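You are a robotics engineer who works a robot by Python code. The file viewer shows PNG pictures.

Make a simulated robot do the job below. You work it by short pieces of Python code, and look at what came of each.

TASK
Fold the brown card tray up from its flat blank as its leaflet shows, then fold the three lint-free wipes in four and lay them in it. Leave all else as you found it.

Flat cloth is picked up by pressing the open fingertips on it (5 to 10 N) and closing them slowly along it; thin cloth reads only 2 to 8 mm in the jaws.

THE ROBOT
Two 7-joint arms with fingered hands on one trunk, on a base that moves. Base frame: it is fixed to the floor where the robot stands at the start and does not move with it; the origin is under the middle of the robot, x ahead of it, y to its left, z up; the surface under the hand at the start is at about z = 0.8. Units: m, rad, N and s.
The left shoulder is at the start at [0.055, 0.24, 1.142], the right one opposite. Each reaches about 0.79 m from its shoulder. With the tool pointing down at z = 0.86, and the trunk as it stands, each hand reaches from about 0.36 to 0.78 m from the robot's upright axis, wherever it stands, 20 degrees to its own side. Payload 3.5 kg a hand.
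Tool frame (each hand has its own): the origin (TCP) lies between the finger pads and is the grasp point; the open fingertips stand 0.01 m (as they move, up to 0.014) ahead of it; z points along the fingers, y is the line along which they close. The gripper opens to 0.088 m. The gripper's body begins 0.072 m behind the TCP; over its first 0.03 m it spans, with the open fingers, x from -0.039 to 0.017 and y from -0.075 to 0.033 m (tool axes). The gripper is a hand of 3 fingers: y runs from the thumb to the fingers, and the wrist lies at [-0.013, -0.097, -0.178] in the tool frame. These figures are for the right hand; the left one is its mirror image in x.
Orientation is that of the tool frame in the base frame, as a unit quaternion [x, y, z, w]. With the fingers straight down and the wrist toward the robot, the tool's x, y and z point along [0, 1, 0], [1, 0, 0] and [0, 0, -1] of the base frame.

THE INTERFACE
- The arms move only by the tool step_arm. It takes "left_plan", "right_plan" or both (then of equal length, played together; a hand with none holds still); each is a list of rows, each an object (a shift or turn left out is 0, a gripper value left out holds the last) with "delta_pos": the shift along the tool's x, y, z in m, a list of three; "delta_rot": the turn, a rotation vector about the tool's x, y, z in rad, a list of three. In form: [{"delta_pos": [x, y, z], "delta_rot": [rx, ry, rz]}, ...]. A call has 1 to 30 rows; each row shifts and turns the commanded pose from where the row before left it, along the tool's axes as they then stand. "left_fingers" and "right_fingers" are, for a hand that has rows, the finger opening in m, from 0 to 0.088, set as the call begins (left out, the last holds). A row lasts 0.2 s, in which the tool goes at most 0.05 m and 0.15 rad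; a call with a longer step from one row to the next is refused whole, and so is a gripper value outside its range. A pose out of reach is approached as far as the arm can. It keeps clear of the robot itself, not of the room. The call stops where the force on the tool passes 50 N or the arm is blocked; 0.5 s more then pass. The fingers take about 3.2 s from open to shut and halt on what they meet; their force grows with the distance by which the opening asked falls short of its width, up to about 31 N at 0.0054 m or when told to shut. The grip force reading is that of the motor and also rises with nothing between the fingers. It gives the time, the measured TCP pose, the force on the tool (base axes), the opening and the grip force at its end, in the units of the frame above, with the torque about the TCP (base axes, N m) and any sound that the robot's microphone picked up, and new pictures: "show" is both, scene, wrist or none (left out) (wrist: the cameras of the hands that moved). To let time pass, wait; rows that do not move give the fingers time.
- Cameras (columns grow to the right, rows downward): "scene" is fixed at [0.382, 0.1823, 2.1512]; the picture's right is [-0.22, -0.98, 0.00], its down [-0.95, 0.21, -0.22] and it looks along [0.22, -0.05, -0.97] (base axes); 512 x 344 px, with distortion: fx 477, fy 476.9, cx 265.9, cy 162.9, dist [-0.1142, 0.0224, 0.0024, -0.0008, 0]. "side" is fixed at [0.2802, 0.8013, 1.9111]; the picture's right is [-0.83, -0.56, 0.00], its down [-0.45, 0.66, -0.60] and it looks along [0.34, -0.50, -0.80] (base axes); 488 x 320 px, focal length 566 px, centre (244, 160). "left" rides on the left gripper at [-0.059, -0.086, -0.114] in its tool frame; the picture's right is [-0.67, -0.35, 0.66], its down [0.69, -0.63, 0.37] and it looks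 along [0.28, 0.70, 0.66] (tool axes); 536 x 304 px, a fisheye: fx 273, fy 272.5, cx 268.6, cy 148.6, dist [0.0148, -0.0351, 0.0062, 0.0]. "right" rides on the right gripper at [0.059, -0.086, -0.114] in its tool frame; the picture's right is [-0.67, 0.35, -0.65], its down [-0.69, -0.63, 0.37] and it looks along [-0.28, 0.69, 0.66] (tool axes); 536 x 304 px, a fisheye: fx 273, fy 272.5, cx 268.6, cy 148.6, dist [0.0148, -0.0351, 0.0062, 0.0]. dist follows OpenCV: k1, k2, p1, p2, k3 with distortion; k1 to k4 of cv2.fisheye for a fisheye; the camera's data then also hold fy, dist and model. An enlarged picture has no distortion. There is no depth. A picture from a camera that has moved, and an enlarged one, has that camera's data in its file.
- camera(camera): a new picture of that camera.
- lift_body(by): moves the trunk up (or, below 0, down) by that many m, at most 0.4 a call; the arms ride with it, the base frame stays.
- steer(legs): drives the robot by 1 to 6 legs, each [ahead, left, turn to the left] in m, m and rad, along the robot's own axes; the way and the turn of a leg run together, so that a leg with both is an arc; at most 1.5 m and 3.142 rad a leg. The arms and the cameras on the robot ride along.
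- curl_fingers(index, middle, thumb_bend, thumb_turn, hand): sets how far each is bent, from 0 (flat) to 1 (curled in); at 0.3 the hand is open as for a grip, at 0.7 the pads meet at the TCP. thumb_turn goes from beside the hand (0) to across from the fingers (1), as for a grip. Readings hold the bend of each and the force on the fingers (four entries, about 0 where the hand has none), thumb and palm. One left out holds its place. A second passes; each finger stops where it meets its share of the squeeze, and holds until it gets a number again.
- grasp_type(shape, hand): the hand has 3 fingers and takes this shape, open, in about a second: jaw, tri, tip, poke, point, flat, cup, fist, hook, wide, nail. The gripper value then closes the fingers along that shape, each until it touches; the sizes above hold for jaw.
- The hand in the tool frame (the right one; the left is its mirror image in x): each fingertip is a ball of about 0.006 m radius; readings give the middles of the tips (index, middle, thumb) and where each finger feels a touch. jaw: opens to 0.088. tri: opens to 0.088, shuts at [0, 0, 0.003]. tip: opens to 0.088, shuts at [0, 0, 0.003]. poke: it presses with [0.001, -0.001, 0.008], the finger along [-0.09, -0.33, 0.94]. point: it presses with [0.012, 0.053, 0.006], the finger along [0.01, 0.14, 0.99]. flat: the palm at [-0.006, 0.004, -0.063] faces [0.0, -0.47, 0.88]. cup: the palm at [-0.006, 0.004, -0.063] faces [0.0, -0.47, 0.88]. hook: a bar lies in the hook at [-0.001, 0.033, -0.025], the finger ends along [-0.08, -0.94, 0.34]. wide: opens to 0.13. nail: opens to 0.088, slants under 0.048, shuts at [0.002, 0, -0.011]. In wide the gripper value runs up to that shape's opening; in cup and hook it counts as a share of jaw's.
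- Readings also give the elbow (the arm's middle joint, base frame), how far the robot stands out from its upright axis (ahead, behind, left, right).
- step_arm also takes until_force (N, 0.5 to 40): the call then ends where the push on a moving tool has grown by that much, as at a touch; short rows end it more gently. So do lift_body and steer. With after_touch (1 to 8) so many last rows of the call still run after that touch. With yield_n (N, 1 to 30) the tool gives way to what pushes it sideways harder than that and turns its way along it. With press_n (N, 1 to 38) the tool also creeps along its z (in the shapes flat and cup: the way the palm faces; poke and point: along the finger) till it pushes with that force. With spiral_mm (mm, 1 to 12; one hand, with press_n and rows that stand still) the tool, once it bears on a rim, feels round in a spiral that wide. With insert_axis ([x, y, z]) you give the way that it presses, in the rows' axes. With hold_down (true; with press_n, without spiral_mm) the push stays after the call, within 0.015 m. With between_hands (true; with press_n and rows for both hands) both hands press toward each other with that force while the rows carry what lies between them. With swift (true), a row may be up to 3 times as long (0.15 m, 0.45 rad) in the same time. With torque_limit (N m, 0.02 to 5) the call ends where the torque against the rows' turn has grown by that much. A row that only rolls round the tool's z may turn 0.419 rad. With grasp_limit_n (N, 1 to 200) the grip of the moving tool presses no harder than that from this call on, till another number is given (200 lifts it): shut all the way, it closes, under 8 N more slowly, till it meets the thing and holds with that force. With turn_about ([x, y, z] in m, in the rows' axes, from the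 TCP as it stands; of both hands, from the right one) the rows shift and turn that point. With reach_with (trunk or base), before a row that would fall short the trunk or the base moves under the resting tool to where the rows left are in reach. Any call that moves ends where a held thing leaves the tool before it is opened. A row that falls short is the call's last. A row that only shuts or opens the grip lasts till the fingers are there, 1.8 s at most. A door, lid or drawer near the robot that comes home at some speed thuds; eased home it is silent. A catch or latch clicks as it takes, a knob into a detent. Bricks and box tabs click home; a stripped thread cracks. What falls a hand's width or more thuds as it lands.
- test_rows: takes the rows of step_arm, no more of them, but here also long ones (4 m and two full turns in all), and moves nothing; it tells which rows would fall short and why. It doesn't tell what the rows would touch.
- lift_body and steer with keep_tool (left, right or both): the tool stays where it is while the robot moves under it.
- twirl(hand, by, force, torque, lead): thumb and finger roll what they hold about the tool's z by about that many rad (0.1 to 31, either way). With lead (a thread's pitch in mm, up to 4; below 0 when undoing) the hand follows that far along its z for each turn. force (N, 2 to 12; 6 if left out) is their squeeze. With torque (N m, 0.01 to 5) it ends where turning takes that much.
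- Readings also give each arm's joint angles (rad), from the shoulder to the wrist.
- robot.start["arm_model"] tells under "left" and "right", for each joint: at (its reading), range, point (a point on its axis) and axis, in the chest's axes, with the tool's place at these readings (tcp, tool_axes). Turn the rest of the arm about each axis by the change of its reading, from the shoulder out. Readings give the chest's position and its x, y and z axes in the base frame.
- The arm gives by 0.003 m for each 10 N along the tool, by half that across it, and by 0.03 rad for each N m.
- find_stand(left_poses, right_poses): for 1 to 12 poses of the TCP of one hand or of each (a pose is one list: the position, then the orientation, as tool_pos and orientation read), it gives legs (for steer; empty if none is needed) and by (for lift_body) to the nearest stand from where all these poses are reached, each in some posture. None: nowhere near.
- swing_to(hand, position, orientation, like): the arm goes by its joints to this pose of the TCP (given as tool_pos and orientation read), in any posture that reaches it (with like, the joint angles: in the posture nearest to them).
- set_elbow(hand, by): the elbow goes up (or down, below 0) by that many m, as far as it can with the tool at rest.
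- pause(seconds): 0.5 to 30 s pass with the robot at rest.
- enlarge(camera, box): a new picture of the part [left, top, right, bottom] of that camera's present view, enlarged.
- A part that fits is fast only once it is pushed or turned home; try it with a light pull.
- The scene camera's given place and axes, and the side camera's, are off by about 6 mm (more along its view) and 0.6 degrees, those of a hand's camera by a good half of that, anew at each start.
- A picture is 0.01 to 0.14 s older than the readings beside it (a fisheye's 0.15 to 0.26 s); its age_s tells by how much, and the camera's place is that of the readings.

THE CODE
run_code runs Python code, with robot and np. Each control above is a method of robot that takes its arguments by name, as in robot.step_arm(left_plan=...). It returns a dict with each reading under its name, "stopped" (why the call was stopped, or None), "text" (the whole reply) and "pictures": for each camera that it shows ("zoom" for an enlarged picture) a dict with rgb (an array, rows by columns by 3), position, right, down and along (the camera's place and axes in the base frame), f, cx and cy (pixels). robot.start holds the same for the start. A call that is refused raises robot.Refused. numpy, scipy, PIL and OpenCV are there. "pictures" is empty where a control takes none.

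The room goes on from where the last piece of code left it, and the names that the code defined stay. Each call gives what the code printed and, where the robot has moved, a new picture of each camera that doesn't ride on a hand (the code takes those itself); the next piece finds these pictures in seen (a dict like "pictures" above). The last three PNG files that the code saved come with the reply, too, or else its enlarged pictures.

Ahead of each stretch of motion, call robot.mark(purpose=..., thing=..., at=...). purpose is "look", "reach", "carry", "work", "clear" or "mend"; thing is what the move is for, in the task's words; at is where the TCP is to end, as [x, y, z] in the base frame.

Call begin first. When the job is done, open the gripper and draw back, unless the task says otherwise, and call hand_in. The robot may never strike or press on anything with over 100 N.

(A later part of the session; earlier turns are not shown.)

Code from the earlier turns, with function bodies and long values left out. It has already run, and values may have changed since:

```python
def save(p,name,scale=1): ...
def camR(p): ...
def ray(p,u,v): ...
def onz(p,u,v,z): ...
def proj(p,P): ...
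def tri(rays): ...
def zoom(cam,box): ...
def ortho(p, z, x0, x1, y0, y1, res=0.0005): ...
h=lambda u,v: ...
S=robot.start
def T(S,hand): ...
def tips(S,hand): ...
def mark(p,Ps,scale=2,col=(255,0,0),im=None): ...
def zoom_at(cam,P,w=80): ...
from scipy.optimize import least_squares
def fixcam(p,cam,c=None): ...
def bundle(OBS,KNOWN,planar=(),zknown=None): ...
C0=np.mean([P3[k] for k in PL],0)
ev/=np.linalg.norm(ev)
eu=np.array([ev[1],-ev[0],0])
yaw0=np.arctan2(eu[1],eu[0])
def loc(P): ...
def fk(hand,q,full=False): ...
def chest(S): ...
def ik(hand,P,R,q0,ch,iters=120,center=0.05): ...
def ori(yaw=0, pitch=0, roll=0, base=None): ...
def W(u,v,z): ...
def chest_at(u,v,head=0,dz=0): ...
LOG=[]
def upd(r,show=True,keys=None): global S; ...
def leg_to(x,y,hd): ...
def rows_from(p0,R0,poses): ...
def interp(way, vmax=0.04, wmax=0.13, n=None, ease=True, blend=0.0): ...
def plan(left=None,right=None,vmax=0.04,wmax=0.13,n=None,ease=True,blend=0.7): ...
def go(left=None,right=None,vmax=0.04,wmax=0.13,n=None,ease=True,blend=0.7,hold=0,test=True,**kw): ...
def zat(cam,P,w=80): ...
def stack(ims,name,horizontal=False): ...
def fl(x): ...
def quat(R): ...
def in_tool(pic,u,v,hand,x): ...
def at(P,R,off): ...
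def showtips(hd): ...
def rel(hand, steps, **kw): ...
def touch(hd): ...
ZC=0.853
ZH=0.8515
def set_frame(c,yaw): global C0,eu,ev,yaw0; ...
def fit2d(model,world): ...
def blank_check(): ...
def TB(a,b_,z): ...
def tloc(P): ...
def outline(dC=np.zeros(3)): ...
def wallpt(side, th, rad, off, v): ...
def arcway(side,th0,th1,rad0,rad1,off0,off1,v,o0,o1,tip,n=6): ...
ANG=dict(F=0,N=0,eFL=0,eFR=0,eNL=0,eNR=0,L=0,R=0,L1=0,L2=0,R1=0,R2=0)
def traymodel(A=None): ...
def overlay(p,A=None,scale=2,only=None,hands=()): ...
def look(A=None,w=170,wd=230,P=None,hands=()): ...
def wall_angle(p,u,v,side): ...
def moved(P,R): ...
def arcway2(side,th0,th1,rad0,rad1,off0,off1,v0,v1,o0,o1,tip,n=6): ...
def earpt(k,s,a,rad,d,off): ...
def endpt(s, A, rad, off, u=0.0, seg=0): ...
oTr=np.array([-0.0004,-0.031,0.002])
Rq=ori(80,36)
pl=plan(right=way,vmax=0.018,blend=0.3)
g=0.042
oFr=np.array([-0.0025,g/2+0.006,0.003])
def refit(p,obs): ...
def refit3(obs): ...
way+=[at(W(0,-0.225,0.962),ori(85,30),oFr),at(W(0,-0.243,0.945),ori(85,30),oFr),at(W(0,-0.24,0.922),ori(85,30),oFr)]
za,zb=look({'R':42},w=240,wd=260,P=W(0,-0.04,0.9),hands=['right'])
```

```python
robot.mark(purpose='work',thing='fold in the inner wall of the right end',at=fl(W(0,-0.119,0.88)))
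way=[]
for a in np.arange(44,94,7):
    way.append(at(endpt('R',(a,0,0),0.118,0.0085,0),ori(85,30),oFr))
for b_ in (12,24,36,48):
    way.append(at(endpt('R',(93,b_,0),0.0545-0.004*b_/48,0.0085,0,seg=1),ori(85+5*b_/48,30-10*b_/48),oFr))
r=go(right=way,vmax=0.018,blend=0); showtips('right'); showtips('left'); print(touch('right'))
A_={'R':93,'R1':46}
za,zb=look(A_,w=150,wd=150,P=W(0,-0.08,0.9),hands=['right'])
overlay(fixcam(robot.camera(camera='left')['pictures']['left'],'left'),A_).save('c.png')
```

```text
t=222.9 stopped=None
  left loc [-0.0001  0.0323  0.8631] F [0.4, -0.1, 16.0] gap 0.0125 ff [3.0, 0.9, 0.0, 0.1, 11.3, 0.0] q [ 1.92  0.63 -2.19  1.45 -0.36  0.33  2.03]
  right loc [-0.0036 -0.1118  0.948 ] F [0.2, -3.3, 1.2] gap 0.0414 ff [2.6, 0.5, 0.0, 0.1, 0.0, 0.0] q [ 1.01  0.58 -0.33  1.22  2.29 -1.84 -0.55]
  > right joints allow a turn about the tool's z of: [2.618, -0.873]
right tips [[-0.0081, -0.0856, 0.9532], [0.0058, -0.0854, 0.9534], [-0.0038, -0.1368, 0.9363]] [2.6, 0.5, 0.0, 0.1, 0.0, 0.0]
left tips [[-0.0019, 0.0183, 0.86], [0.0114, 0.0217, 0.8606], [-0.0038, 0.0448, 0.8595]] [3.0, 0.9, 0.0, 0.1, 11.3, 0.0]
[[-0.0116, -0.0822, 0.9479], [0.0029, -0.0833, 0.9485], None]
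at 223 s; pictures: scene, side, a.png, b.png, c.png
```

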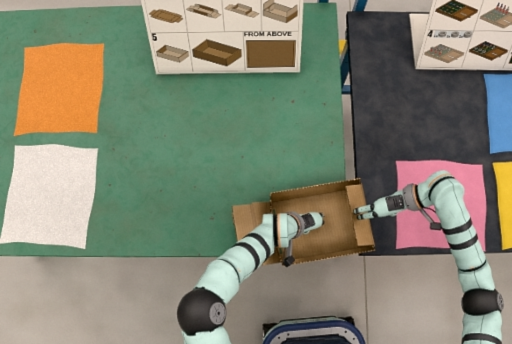

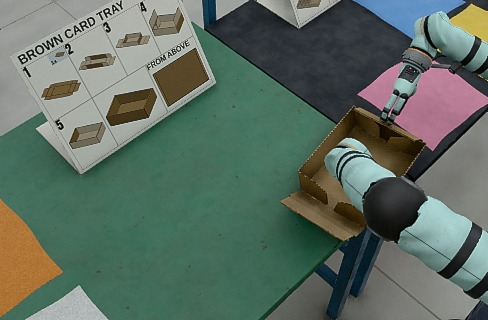

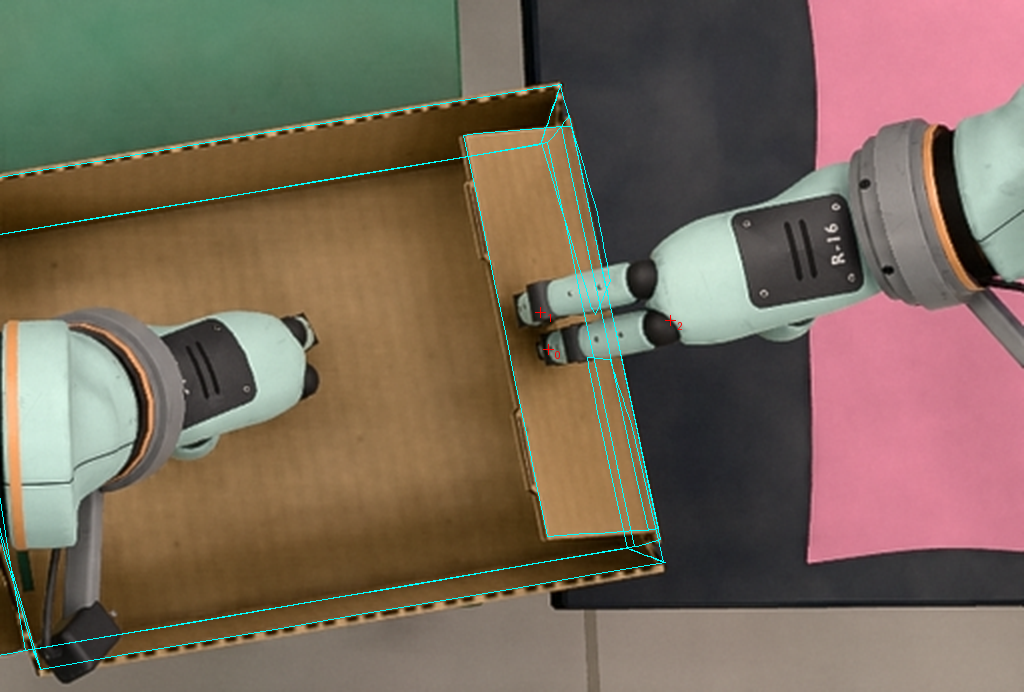

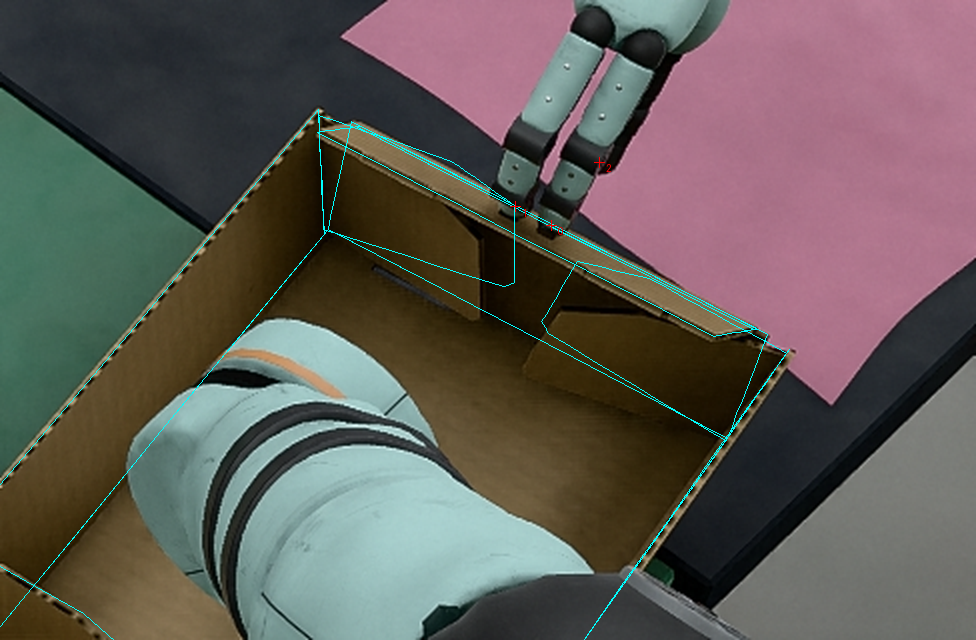

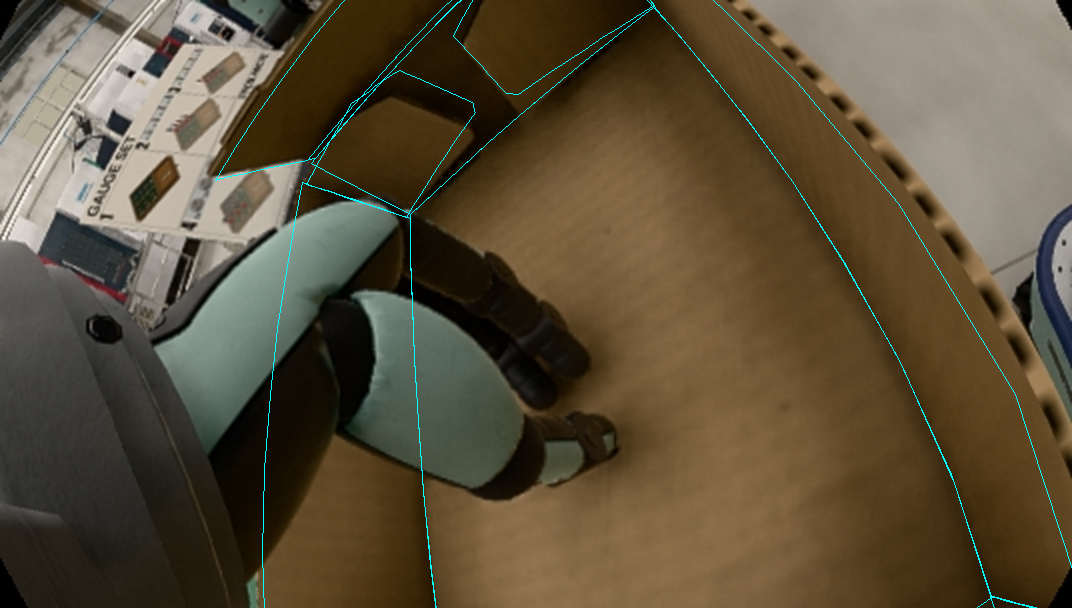

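```python
A_={'R':93,'R1':46,'eFR':104,'eNR':106}
zl_=fixcam(zoom('left',[100,0,290,130]),'left'); overlay(zl_,A_).save('a.png')
zb=zat('side',W(0,-0.11,0.89),100); overlay(zb,A_).save('b.png')
zr_=fixcam(robot.camera(camera='right')['pictures']['right'],'right'); overlay(zr_,A_).save('c.png')
```

```text
at 223 s; pictures: a.png, b.png, c.png
```

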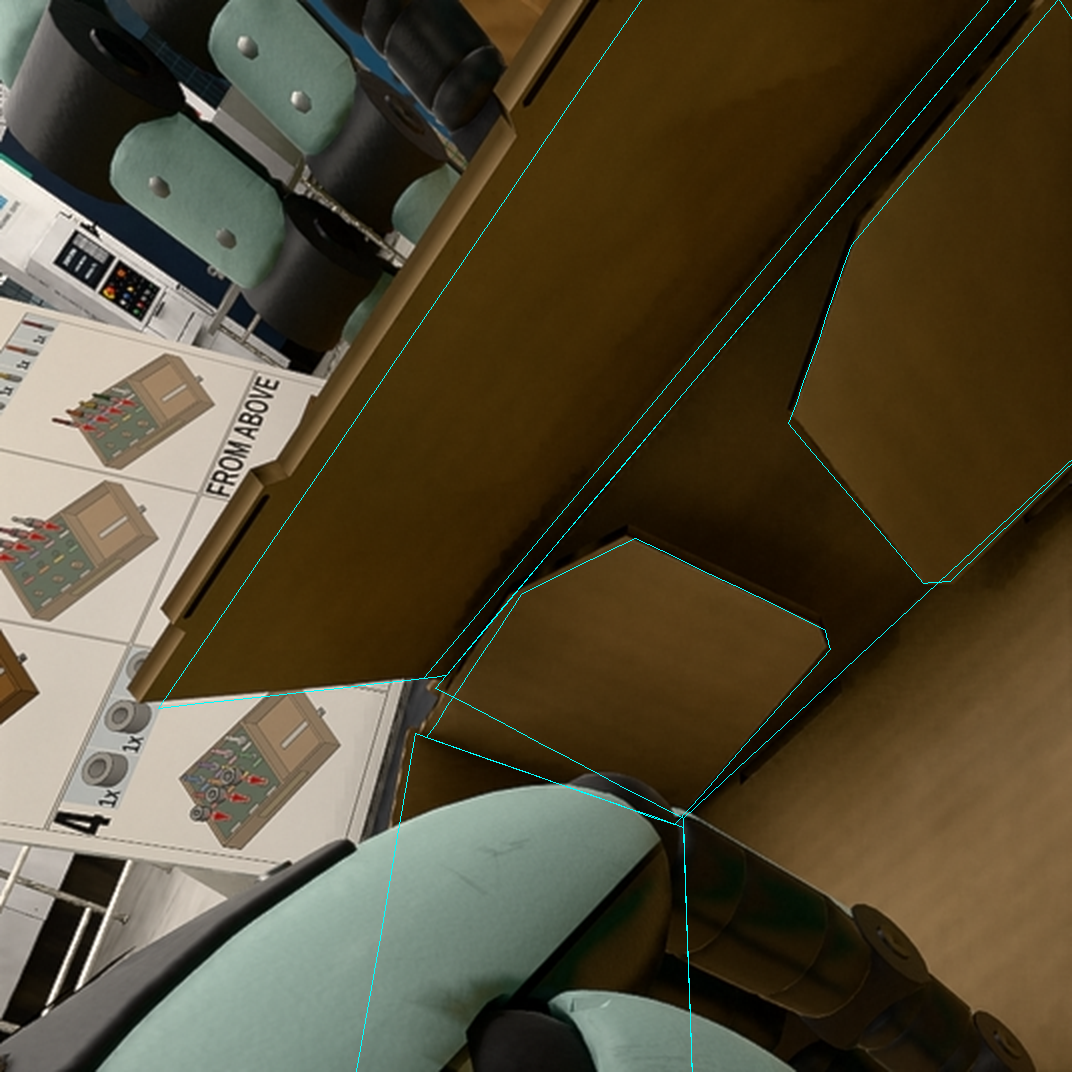

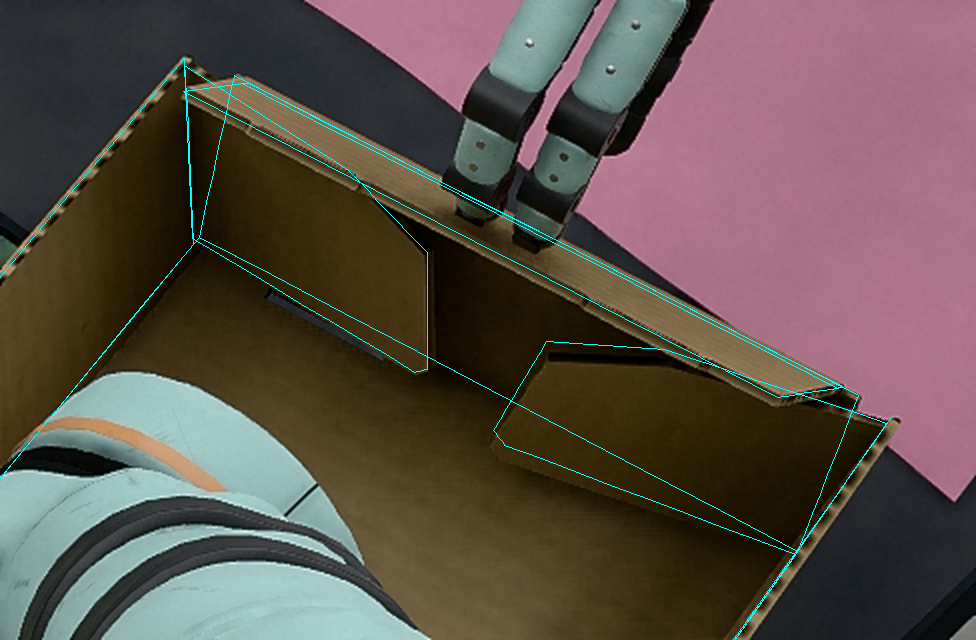

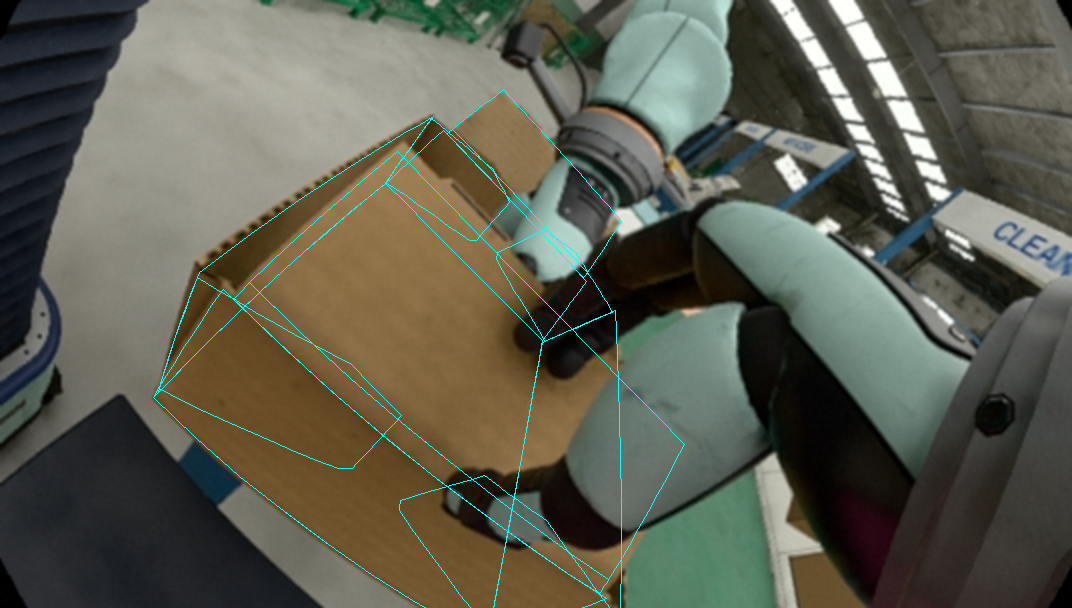

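```python
way=[]
for f in (0.25,0.5,0.75,1.0):
    o_=93-6*min(1,f*1.33); tot=141+29*f
    way.append(at(endpt('R',(o_,tot-o_,0),0.0505-0.0035*f,0.007,0,seg=1),ori(90,20-8*f),oFr))
r=go(right=way,vmax=0.008,blend=0); showtips('right'); print(touch('right'))
A_={'R':88,'R1':81,'eFR':90,'eNR':94}
zl_=fixcam(zoom('left',[100,0,290,130]),'left'); overlay(zl_,A_).save('a.png')
zb=zat('side',W(0,-0.11,0.89),100); overlay(zb,A_,hands=['right']).save('b.png')
za=zat('scene',W(0,-0.11,0.89),110); overlay(za,A_,hands=['right']).save('c.png')
```

```text
t=224.2 stopped=None
  left loc [0.0001 0.0326 0.8629] F [1.6, -1.3, 14.7] gap 0.0166 ff [8.2, 0.7, 0.0, 0.1, 5.4, 0.1] q [ 1.92  0.63 -2.19  1.45 -0.36  0.33  2.03]
  right loc [-0.0021 -0.108   0.9281] F [-1.7, -1.1, 4.0] gap 0.0432 ff [2.3, 1.8, 0.1, 0.1, 0.0, 0.0] q [ 1.04  0.57 -0.4   1.23  2.19 -1.84 -0.52]
  > right joints allow a turn about the tool's z of: [2.618, -1.222]
right tips [[-0.0076, -0.0806, 0.9308], [0.0074, -0.0809, 0.9306], [-0.0021, -0.1344, 0.9199]] [2.3, 1.8, 0.1, 0.1, 0.0, 0.0]
[[-0.0098, -0.0775, 0.9252], [0.0052, -0.0808, 0.9254], None]
at 224 s; pictures: scene, side, a.png, b.png, c.png
```

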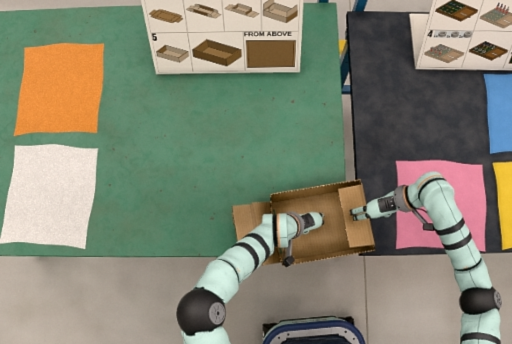

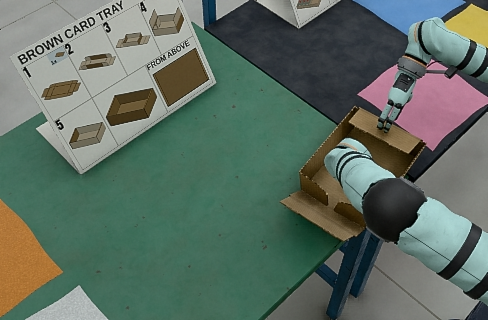

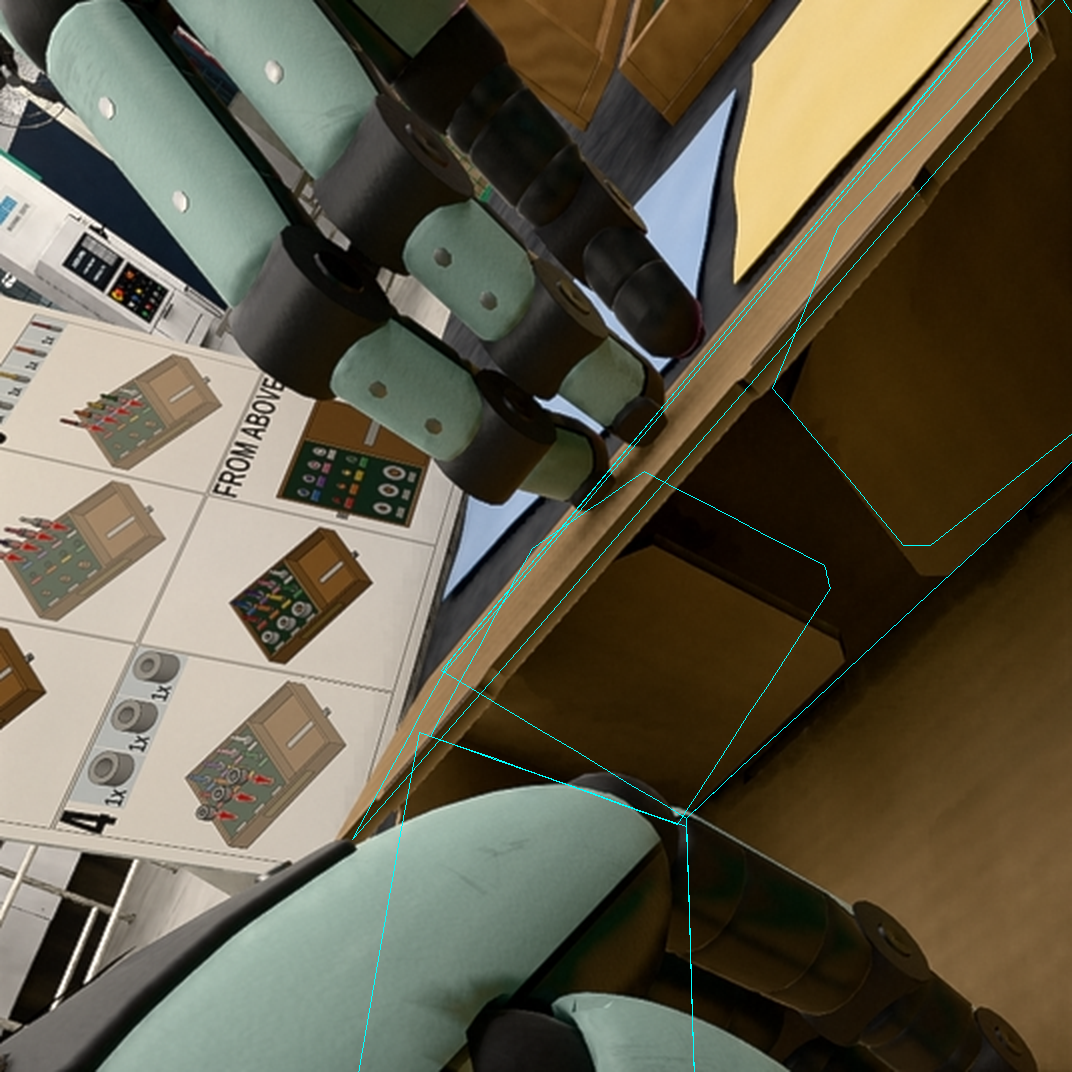

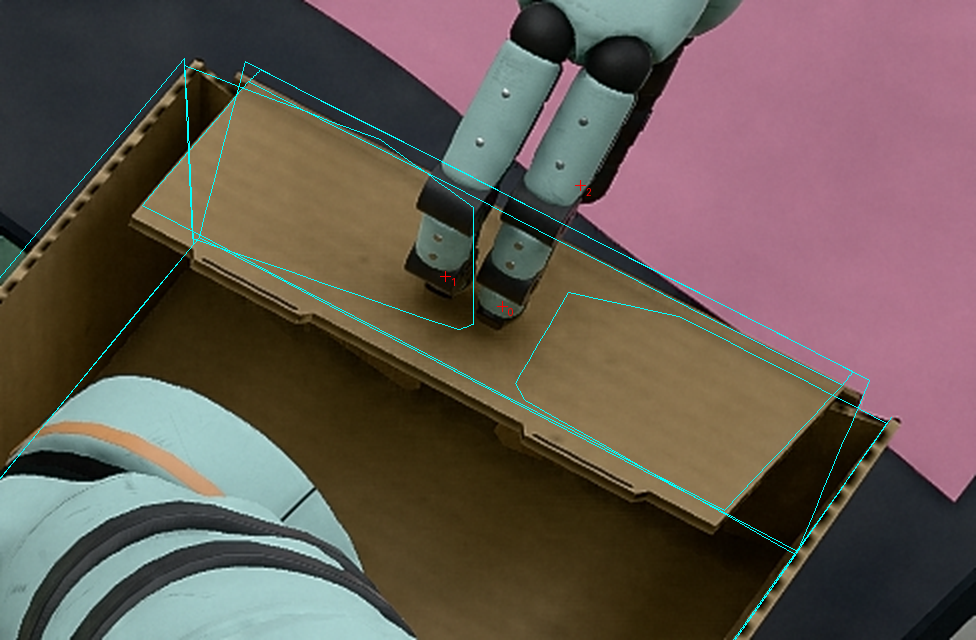

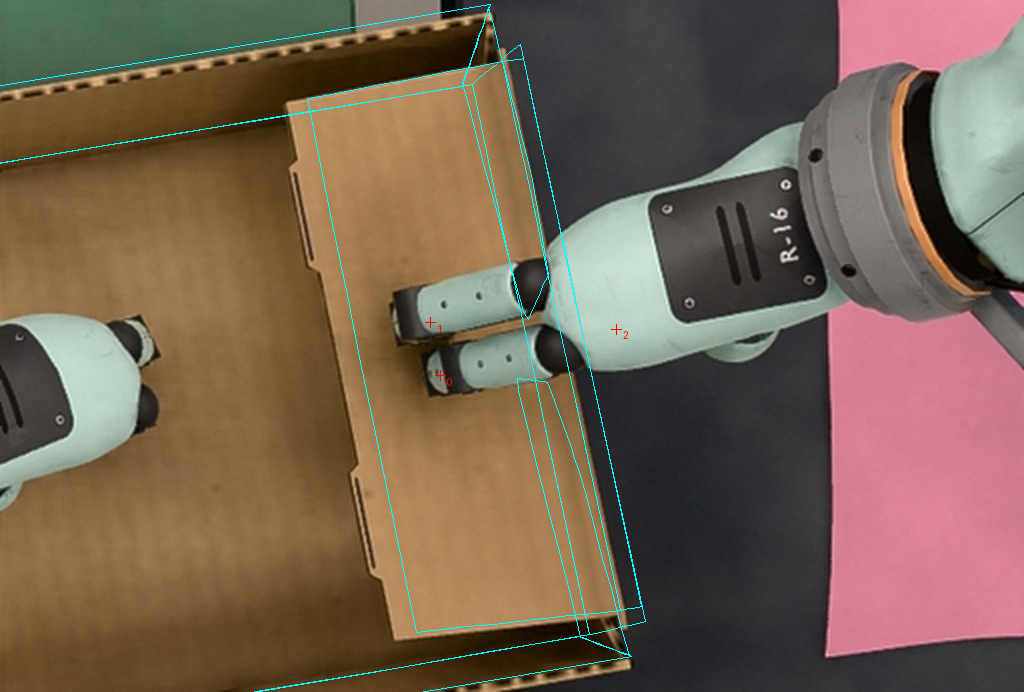

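```python
import inspect
print(ANG)
print(S.keys())
print(C0, eu, ev, yaw0)
za,zb=look(ANG)
```

```text
{'F': 77.5, 'N': 82, 'eFL': 85, 'eFR': 88, 'eNL': 83, 'eNR': 92, 'L': 42, 'R': 0, 'L1': 0, 'L2': 0, 'R1': 0, 'R2': 0}
dict_keys(['stopped', 'text', 'time', 'left_tool_pos', 'left_orientation', 'left_contact_force', 'left_ft_torque', 'left_finger_gap', 'left_finger_force', 'left_shape', 'left_bend', 'left_finger forces', 'left_fingertips', 'left_joint angles', 'left_elbow', 'right_tool_pos', 'right_orientation', 'right_contact_force', 'right_ft_torque', 'right_finger_gap', 'right_finger_force', 'right_shape', 'right_bend', 'right_finger forces', 'right_fingertips', 'right_joint angles', 'right_elbow', 'trunk travel left (down, up)', 'robot x, y, heading', 'stands out', 'chest position', 'chest axes', 'pictures', 'arm_model', "left joints allow a turn about the tool's z of", "right joints allow a turn about the tool's z of", 'left_mean force', 'right_mean force', 'right_still pressing with', 'right_touch', 'left_touch', 'left_still pressing with', 'stopped in row 2 (left hand)'])
[0.4792 0.0219 0.853 ] [ 0.9988 -0.0499  0.    ] [0.0499 0.9988 0.    ] -0.049905595340549024
at 224 s; pictures: a.png, b.png
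```

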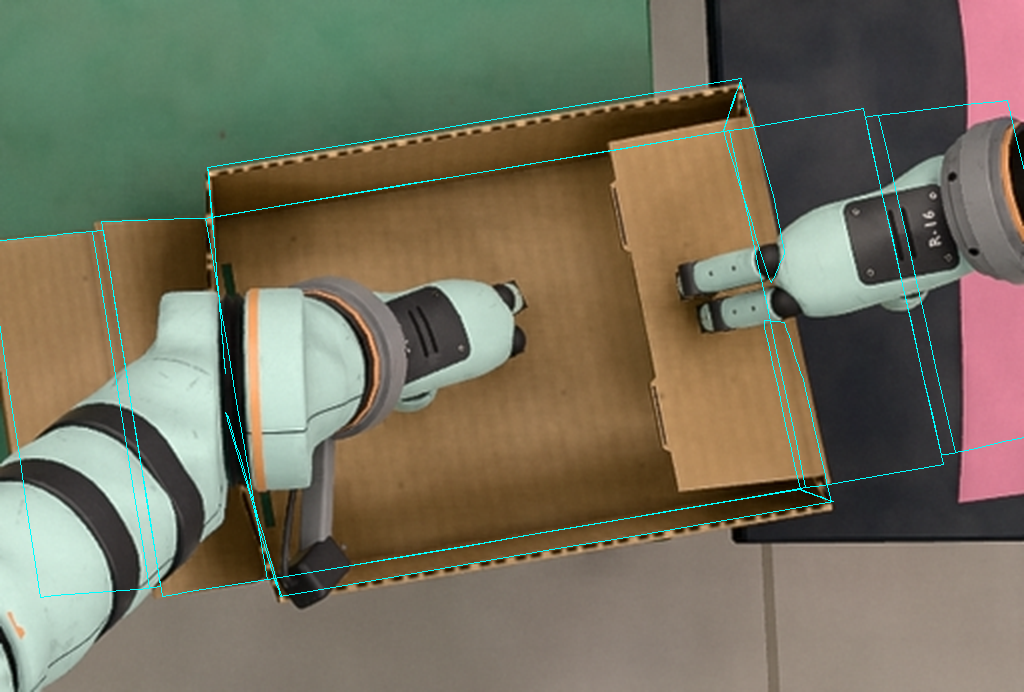

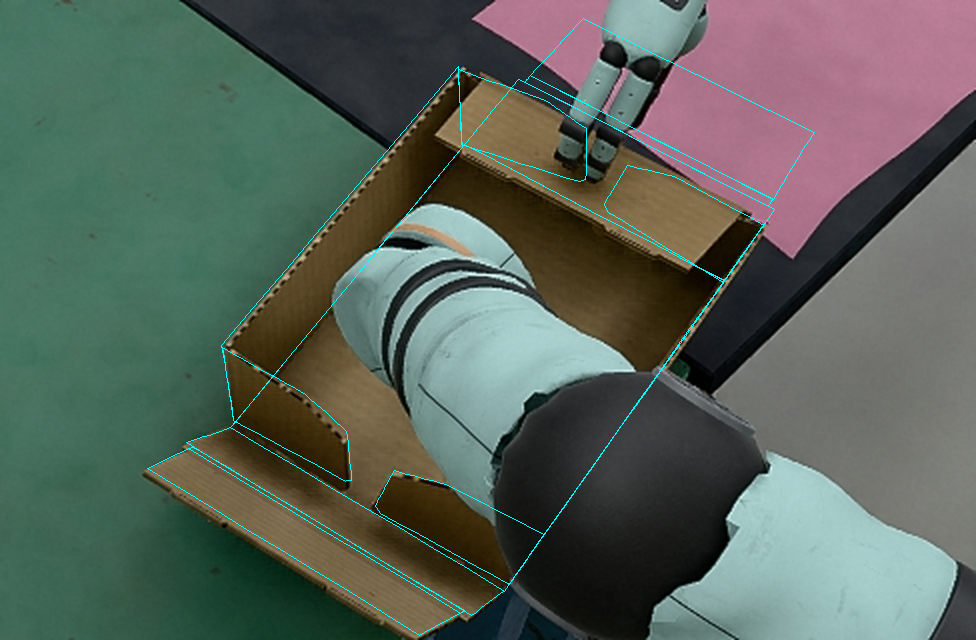

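```python
pl=robot.camera(camera='left')['pictures']['left']; pr=robot.camera(camera='right')['pictures']['right']
pl=fixcam(pl,'left'); pr=fixcam(pr,'right')
A=dict(ANG,F=81,R=93,R1=40,R2=37,eFR=105,eNR=105)
overlay(pl,A).save('a.png'); overlay(pr,A).save('b.png')
```

```text
at 224 s; pictures: a.png, b.png
```

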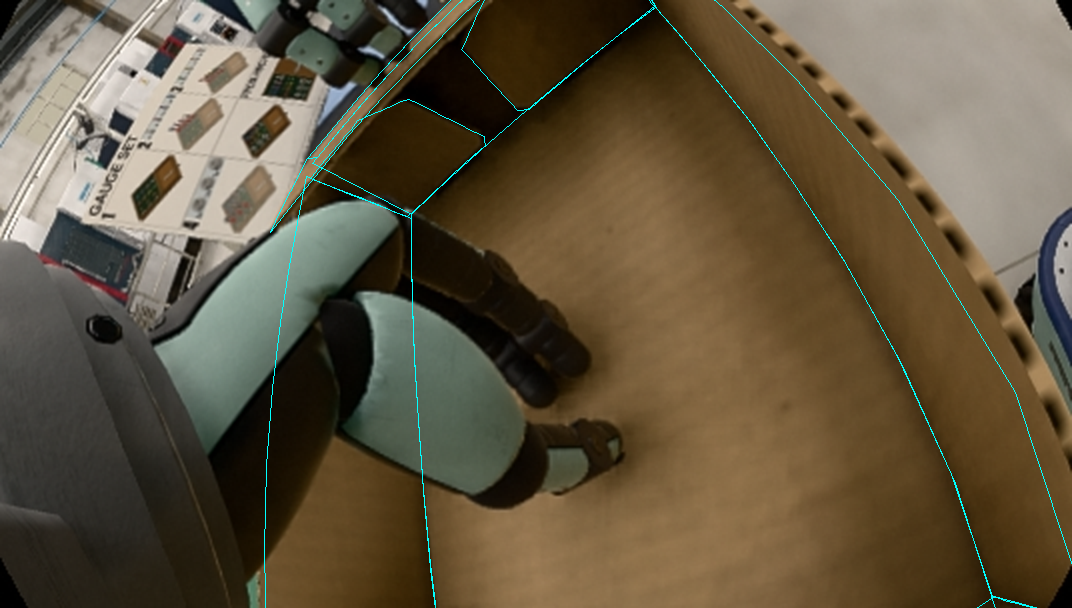

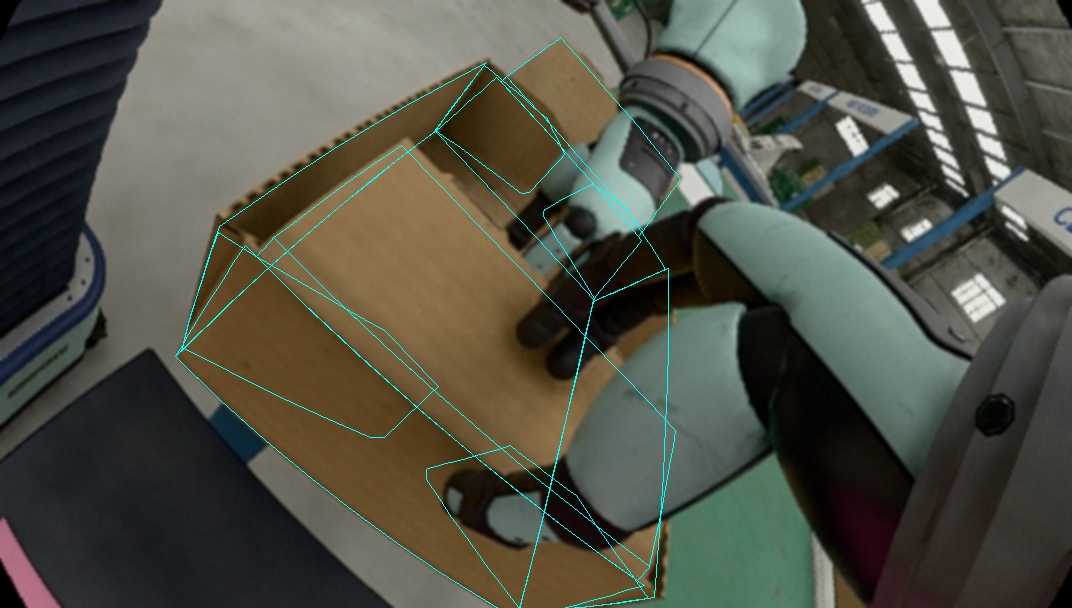

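```python
p,R=T(S,'right')
robot.mark(purpose='work',thing='right inner wall of the card tray',at=fl(p-0.007*ev))
rel('right',[(0,-0.002,0.0005),(0,-0.003,0.0005),(0,-0.002,0),(0,0,0)])
pl=fixcam(robot.camera(camera='left')['pictures']['left'],'left'); pr=fixcam(robot.camera(camera='right')['pictures']['right'],'right')
zl=fixcam(zoom('left',[110,0,380,153]),'left')
A=dict(ANG,F=81,R=88,R1=42,R2=37,eFR=90,eNR=90)
def bright(p,g=0.55):
    q=dict(p); q['rgb']=(255*(np.asarray(p['rgb'])/255.)**g).astype(np.uint8); return q
overlay(bright(zl),A).save('a.png'); overlay(pr,A).save('b.png')
overlay(zat('scene',W(0,-0.08,0.88),120),A).save('c.png')
print(touch('right'))
```

```text
t=225.7 stopped=None
  left loc [-0.0003  0.0323  0.8633] F [0.7, -1.9, 15.3] gap 0.0134 ff [9.3, 0.0, 0.1, 0.0, 5.7, 0.0] q [ 1.92  0.63 -2.19  1.45 -0.36  0.33  2.03]
  right loc [-0.0024 -0.1146  0.9287] F [-1.5, 0.2, 2.6] gap 0.0424 ff [0.0, 3.8, 0.0, 0.0, 0.1, 0.0] q [ 1.03  0.58 -0.39  1.23  2.2  -1.86 -0.52]
  > right joints allow a turn about the tool's z of: [2.618, -1.222]
[None, [0.0046, -0.0862, 0.925], None]
at 226 s; pictures: scene, side, a.png, b.png, c.png
```

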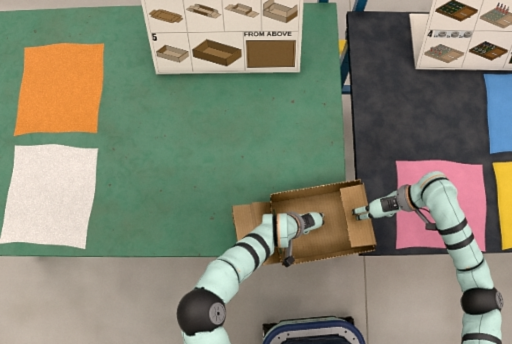

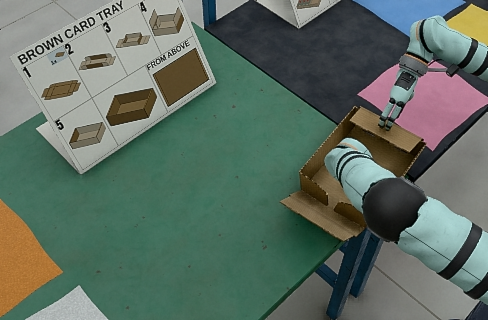

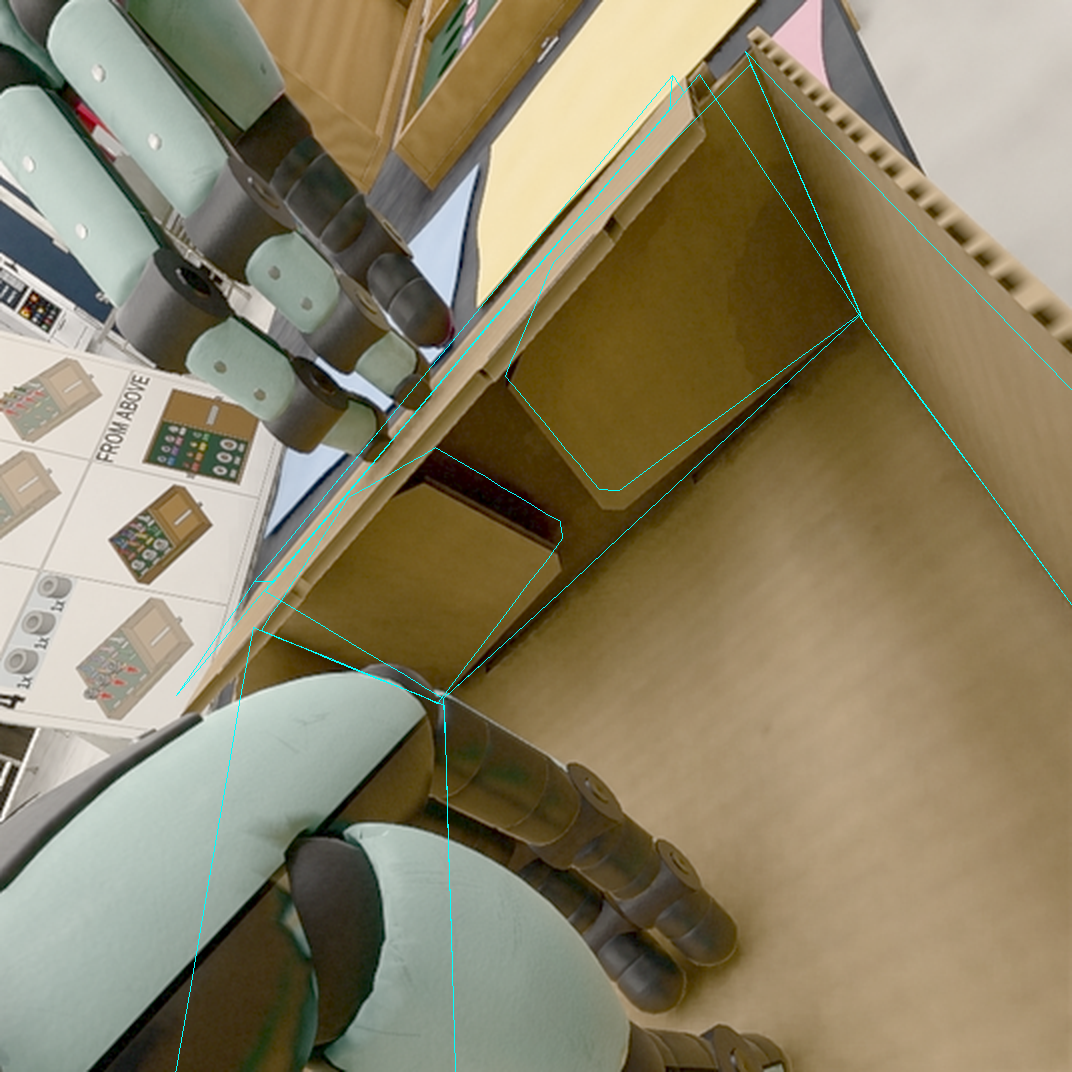

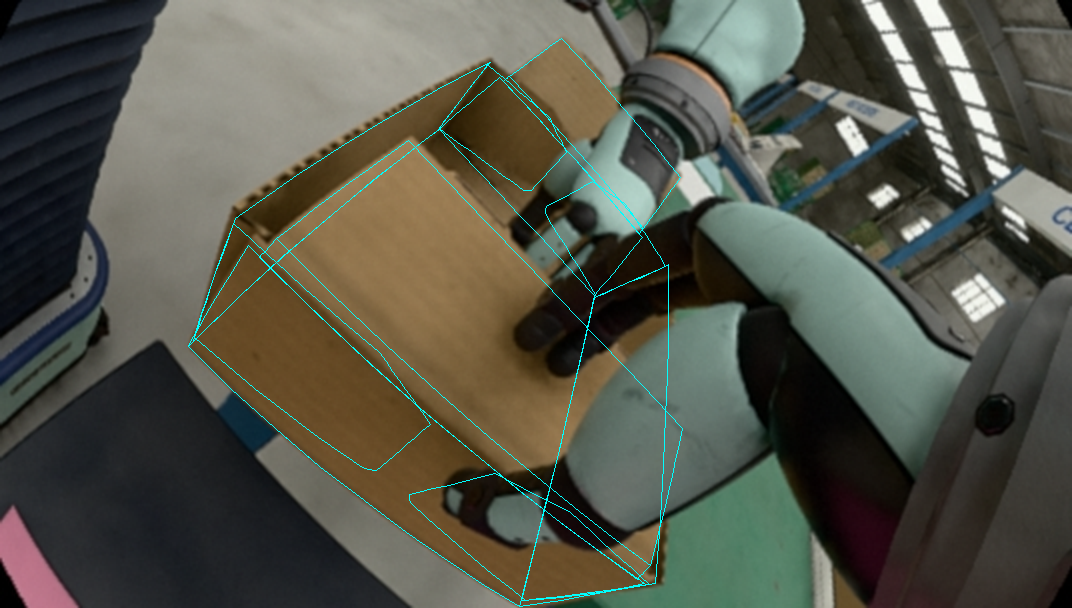

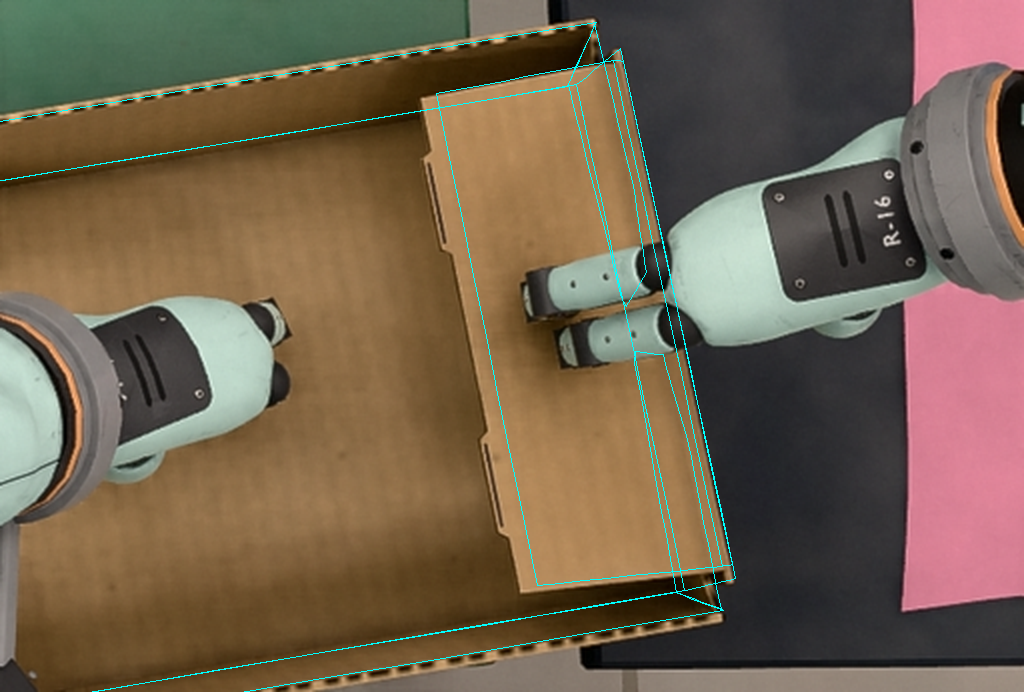

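```python
def earcorner(k,s,a,x,y,t=None):
    su={'F':1,'N':-1}[k]; sv={'L':1,'R':-1}[s]; t=np.radians(ANG[k] if t is None else t); a=np.radians(a)
    d=np.array([su*np.cos(t),0,np.sin(t)]); n=np.array([-su*np.sin(t),0,np.cos(t)]); Y=np.array([0,sv,0.])
    p=np.array([su*.083,sv*.1203,0])+d*y+x*(Y*np.cos(a)+n*np.sin(a))
    return W(p[0],p[1],ZH+p[2])
for k,obs in (('F',[((.0776,.0445),(427,478)),((.0776,.006),(558,550))]),('N',[((.0776,.0445),(506,383)),((.0776,.006),(602,505)),((.0735,.0023),(623,508))])):
    s=least_squares(lambda x: np.concatenate([proj(zl,earcorner(k,'R',x[0],*m,t=x[1]))[0]-h(*px) for m,px in obs]),[90,81.])
    print(k,s.x,s.fun)
save(bright(zl),'a.png',2)
```

```text
F [99.7703 79.8705] [ 0.0267  0.1458  0.0196 -0.1486]
N [99.2637 79.854 ] [ 1.853   0.3617  0.5542 -0.1381  0.0614 -1.5303]
at 226 s; pictures: a.png
```

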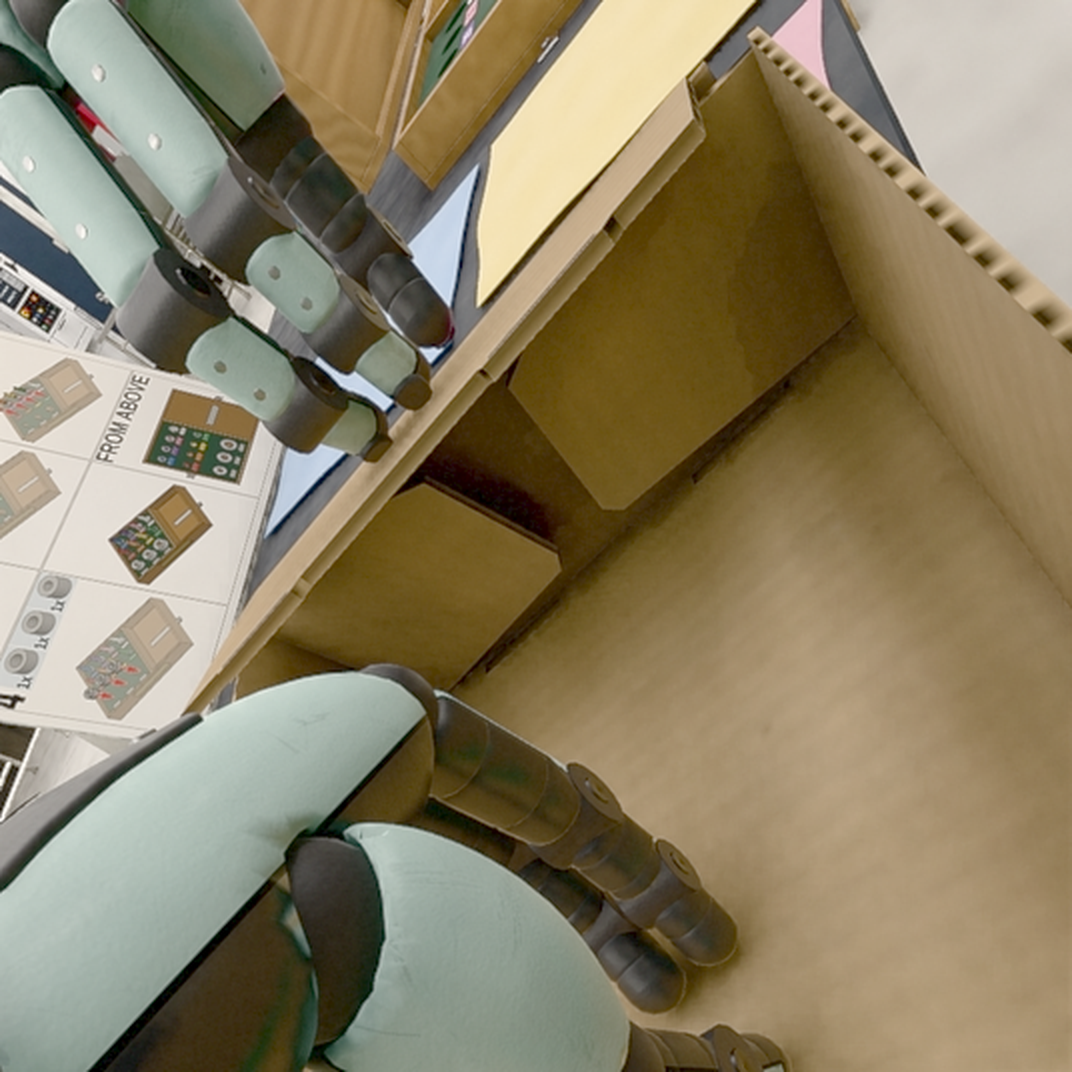

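```python
zc=zat('scene',W(0,-0.08,0.88),120)
for z in (0.925,0.929):
    print(z,[loc(onz(za,*h(*px),z)).round(4) for px in[(609,142),(679,491)]],[loc(onz(zc,*h(*px),z)).round(4) for px in[(421,98),(521,591)]])
z1=zat('side',W(0.07,-0.11,0.91),50); z2=zat('side',W(-0.07,-0.11,0.91),50)
z3=fixcam(zoom('right',[80,80,190,190]),'right')
A=dict(ANG,F=80,N=80,R=91,R1=42,R2=37,eFR=99.5,eNR=99.5)
overlay(z1,A).save('a.png'); overlay(z2,A).save('b.png'); overlay(bright(z3),A).save('c.png')
```

```text
0.925 [array([ 0.0763, -0.0545,  0.925 ]), array([-0.0765, -0.054 ,  0.925 ])] [array([ 0.0764, -0.0592,  0.925 ]), array([-0.0761, -0.0589,  0.925 ])]
0.929 [array([ 0.0757, -0.0538,  0.929 ]), array([-0.0766, -0.0533,  0.929 ])] [array([ 0.0758, -0.0585,  0.929 ]), array([-0.0762, -0.0582,  0.929 ])]
at 226 s; pictures: a.png, b.png, c.png
```

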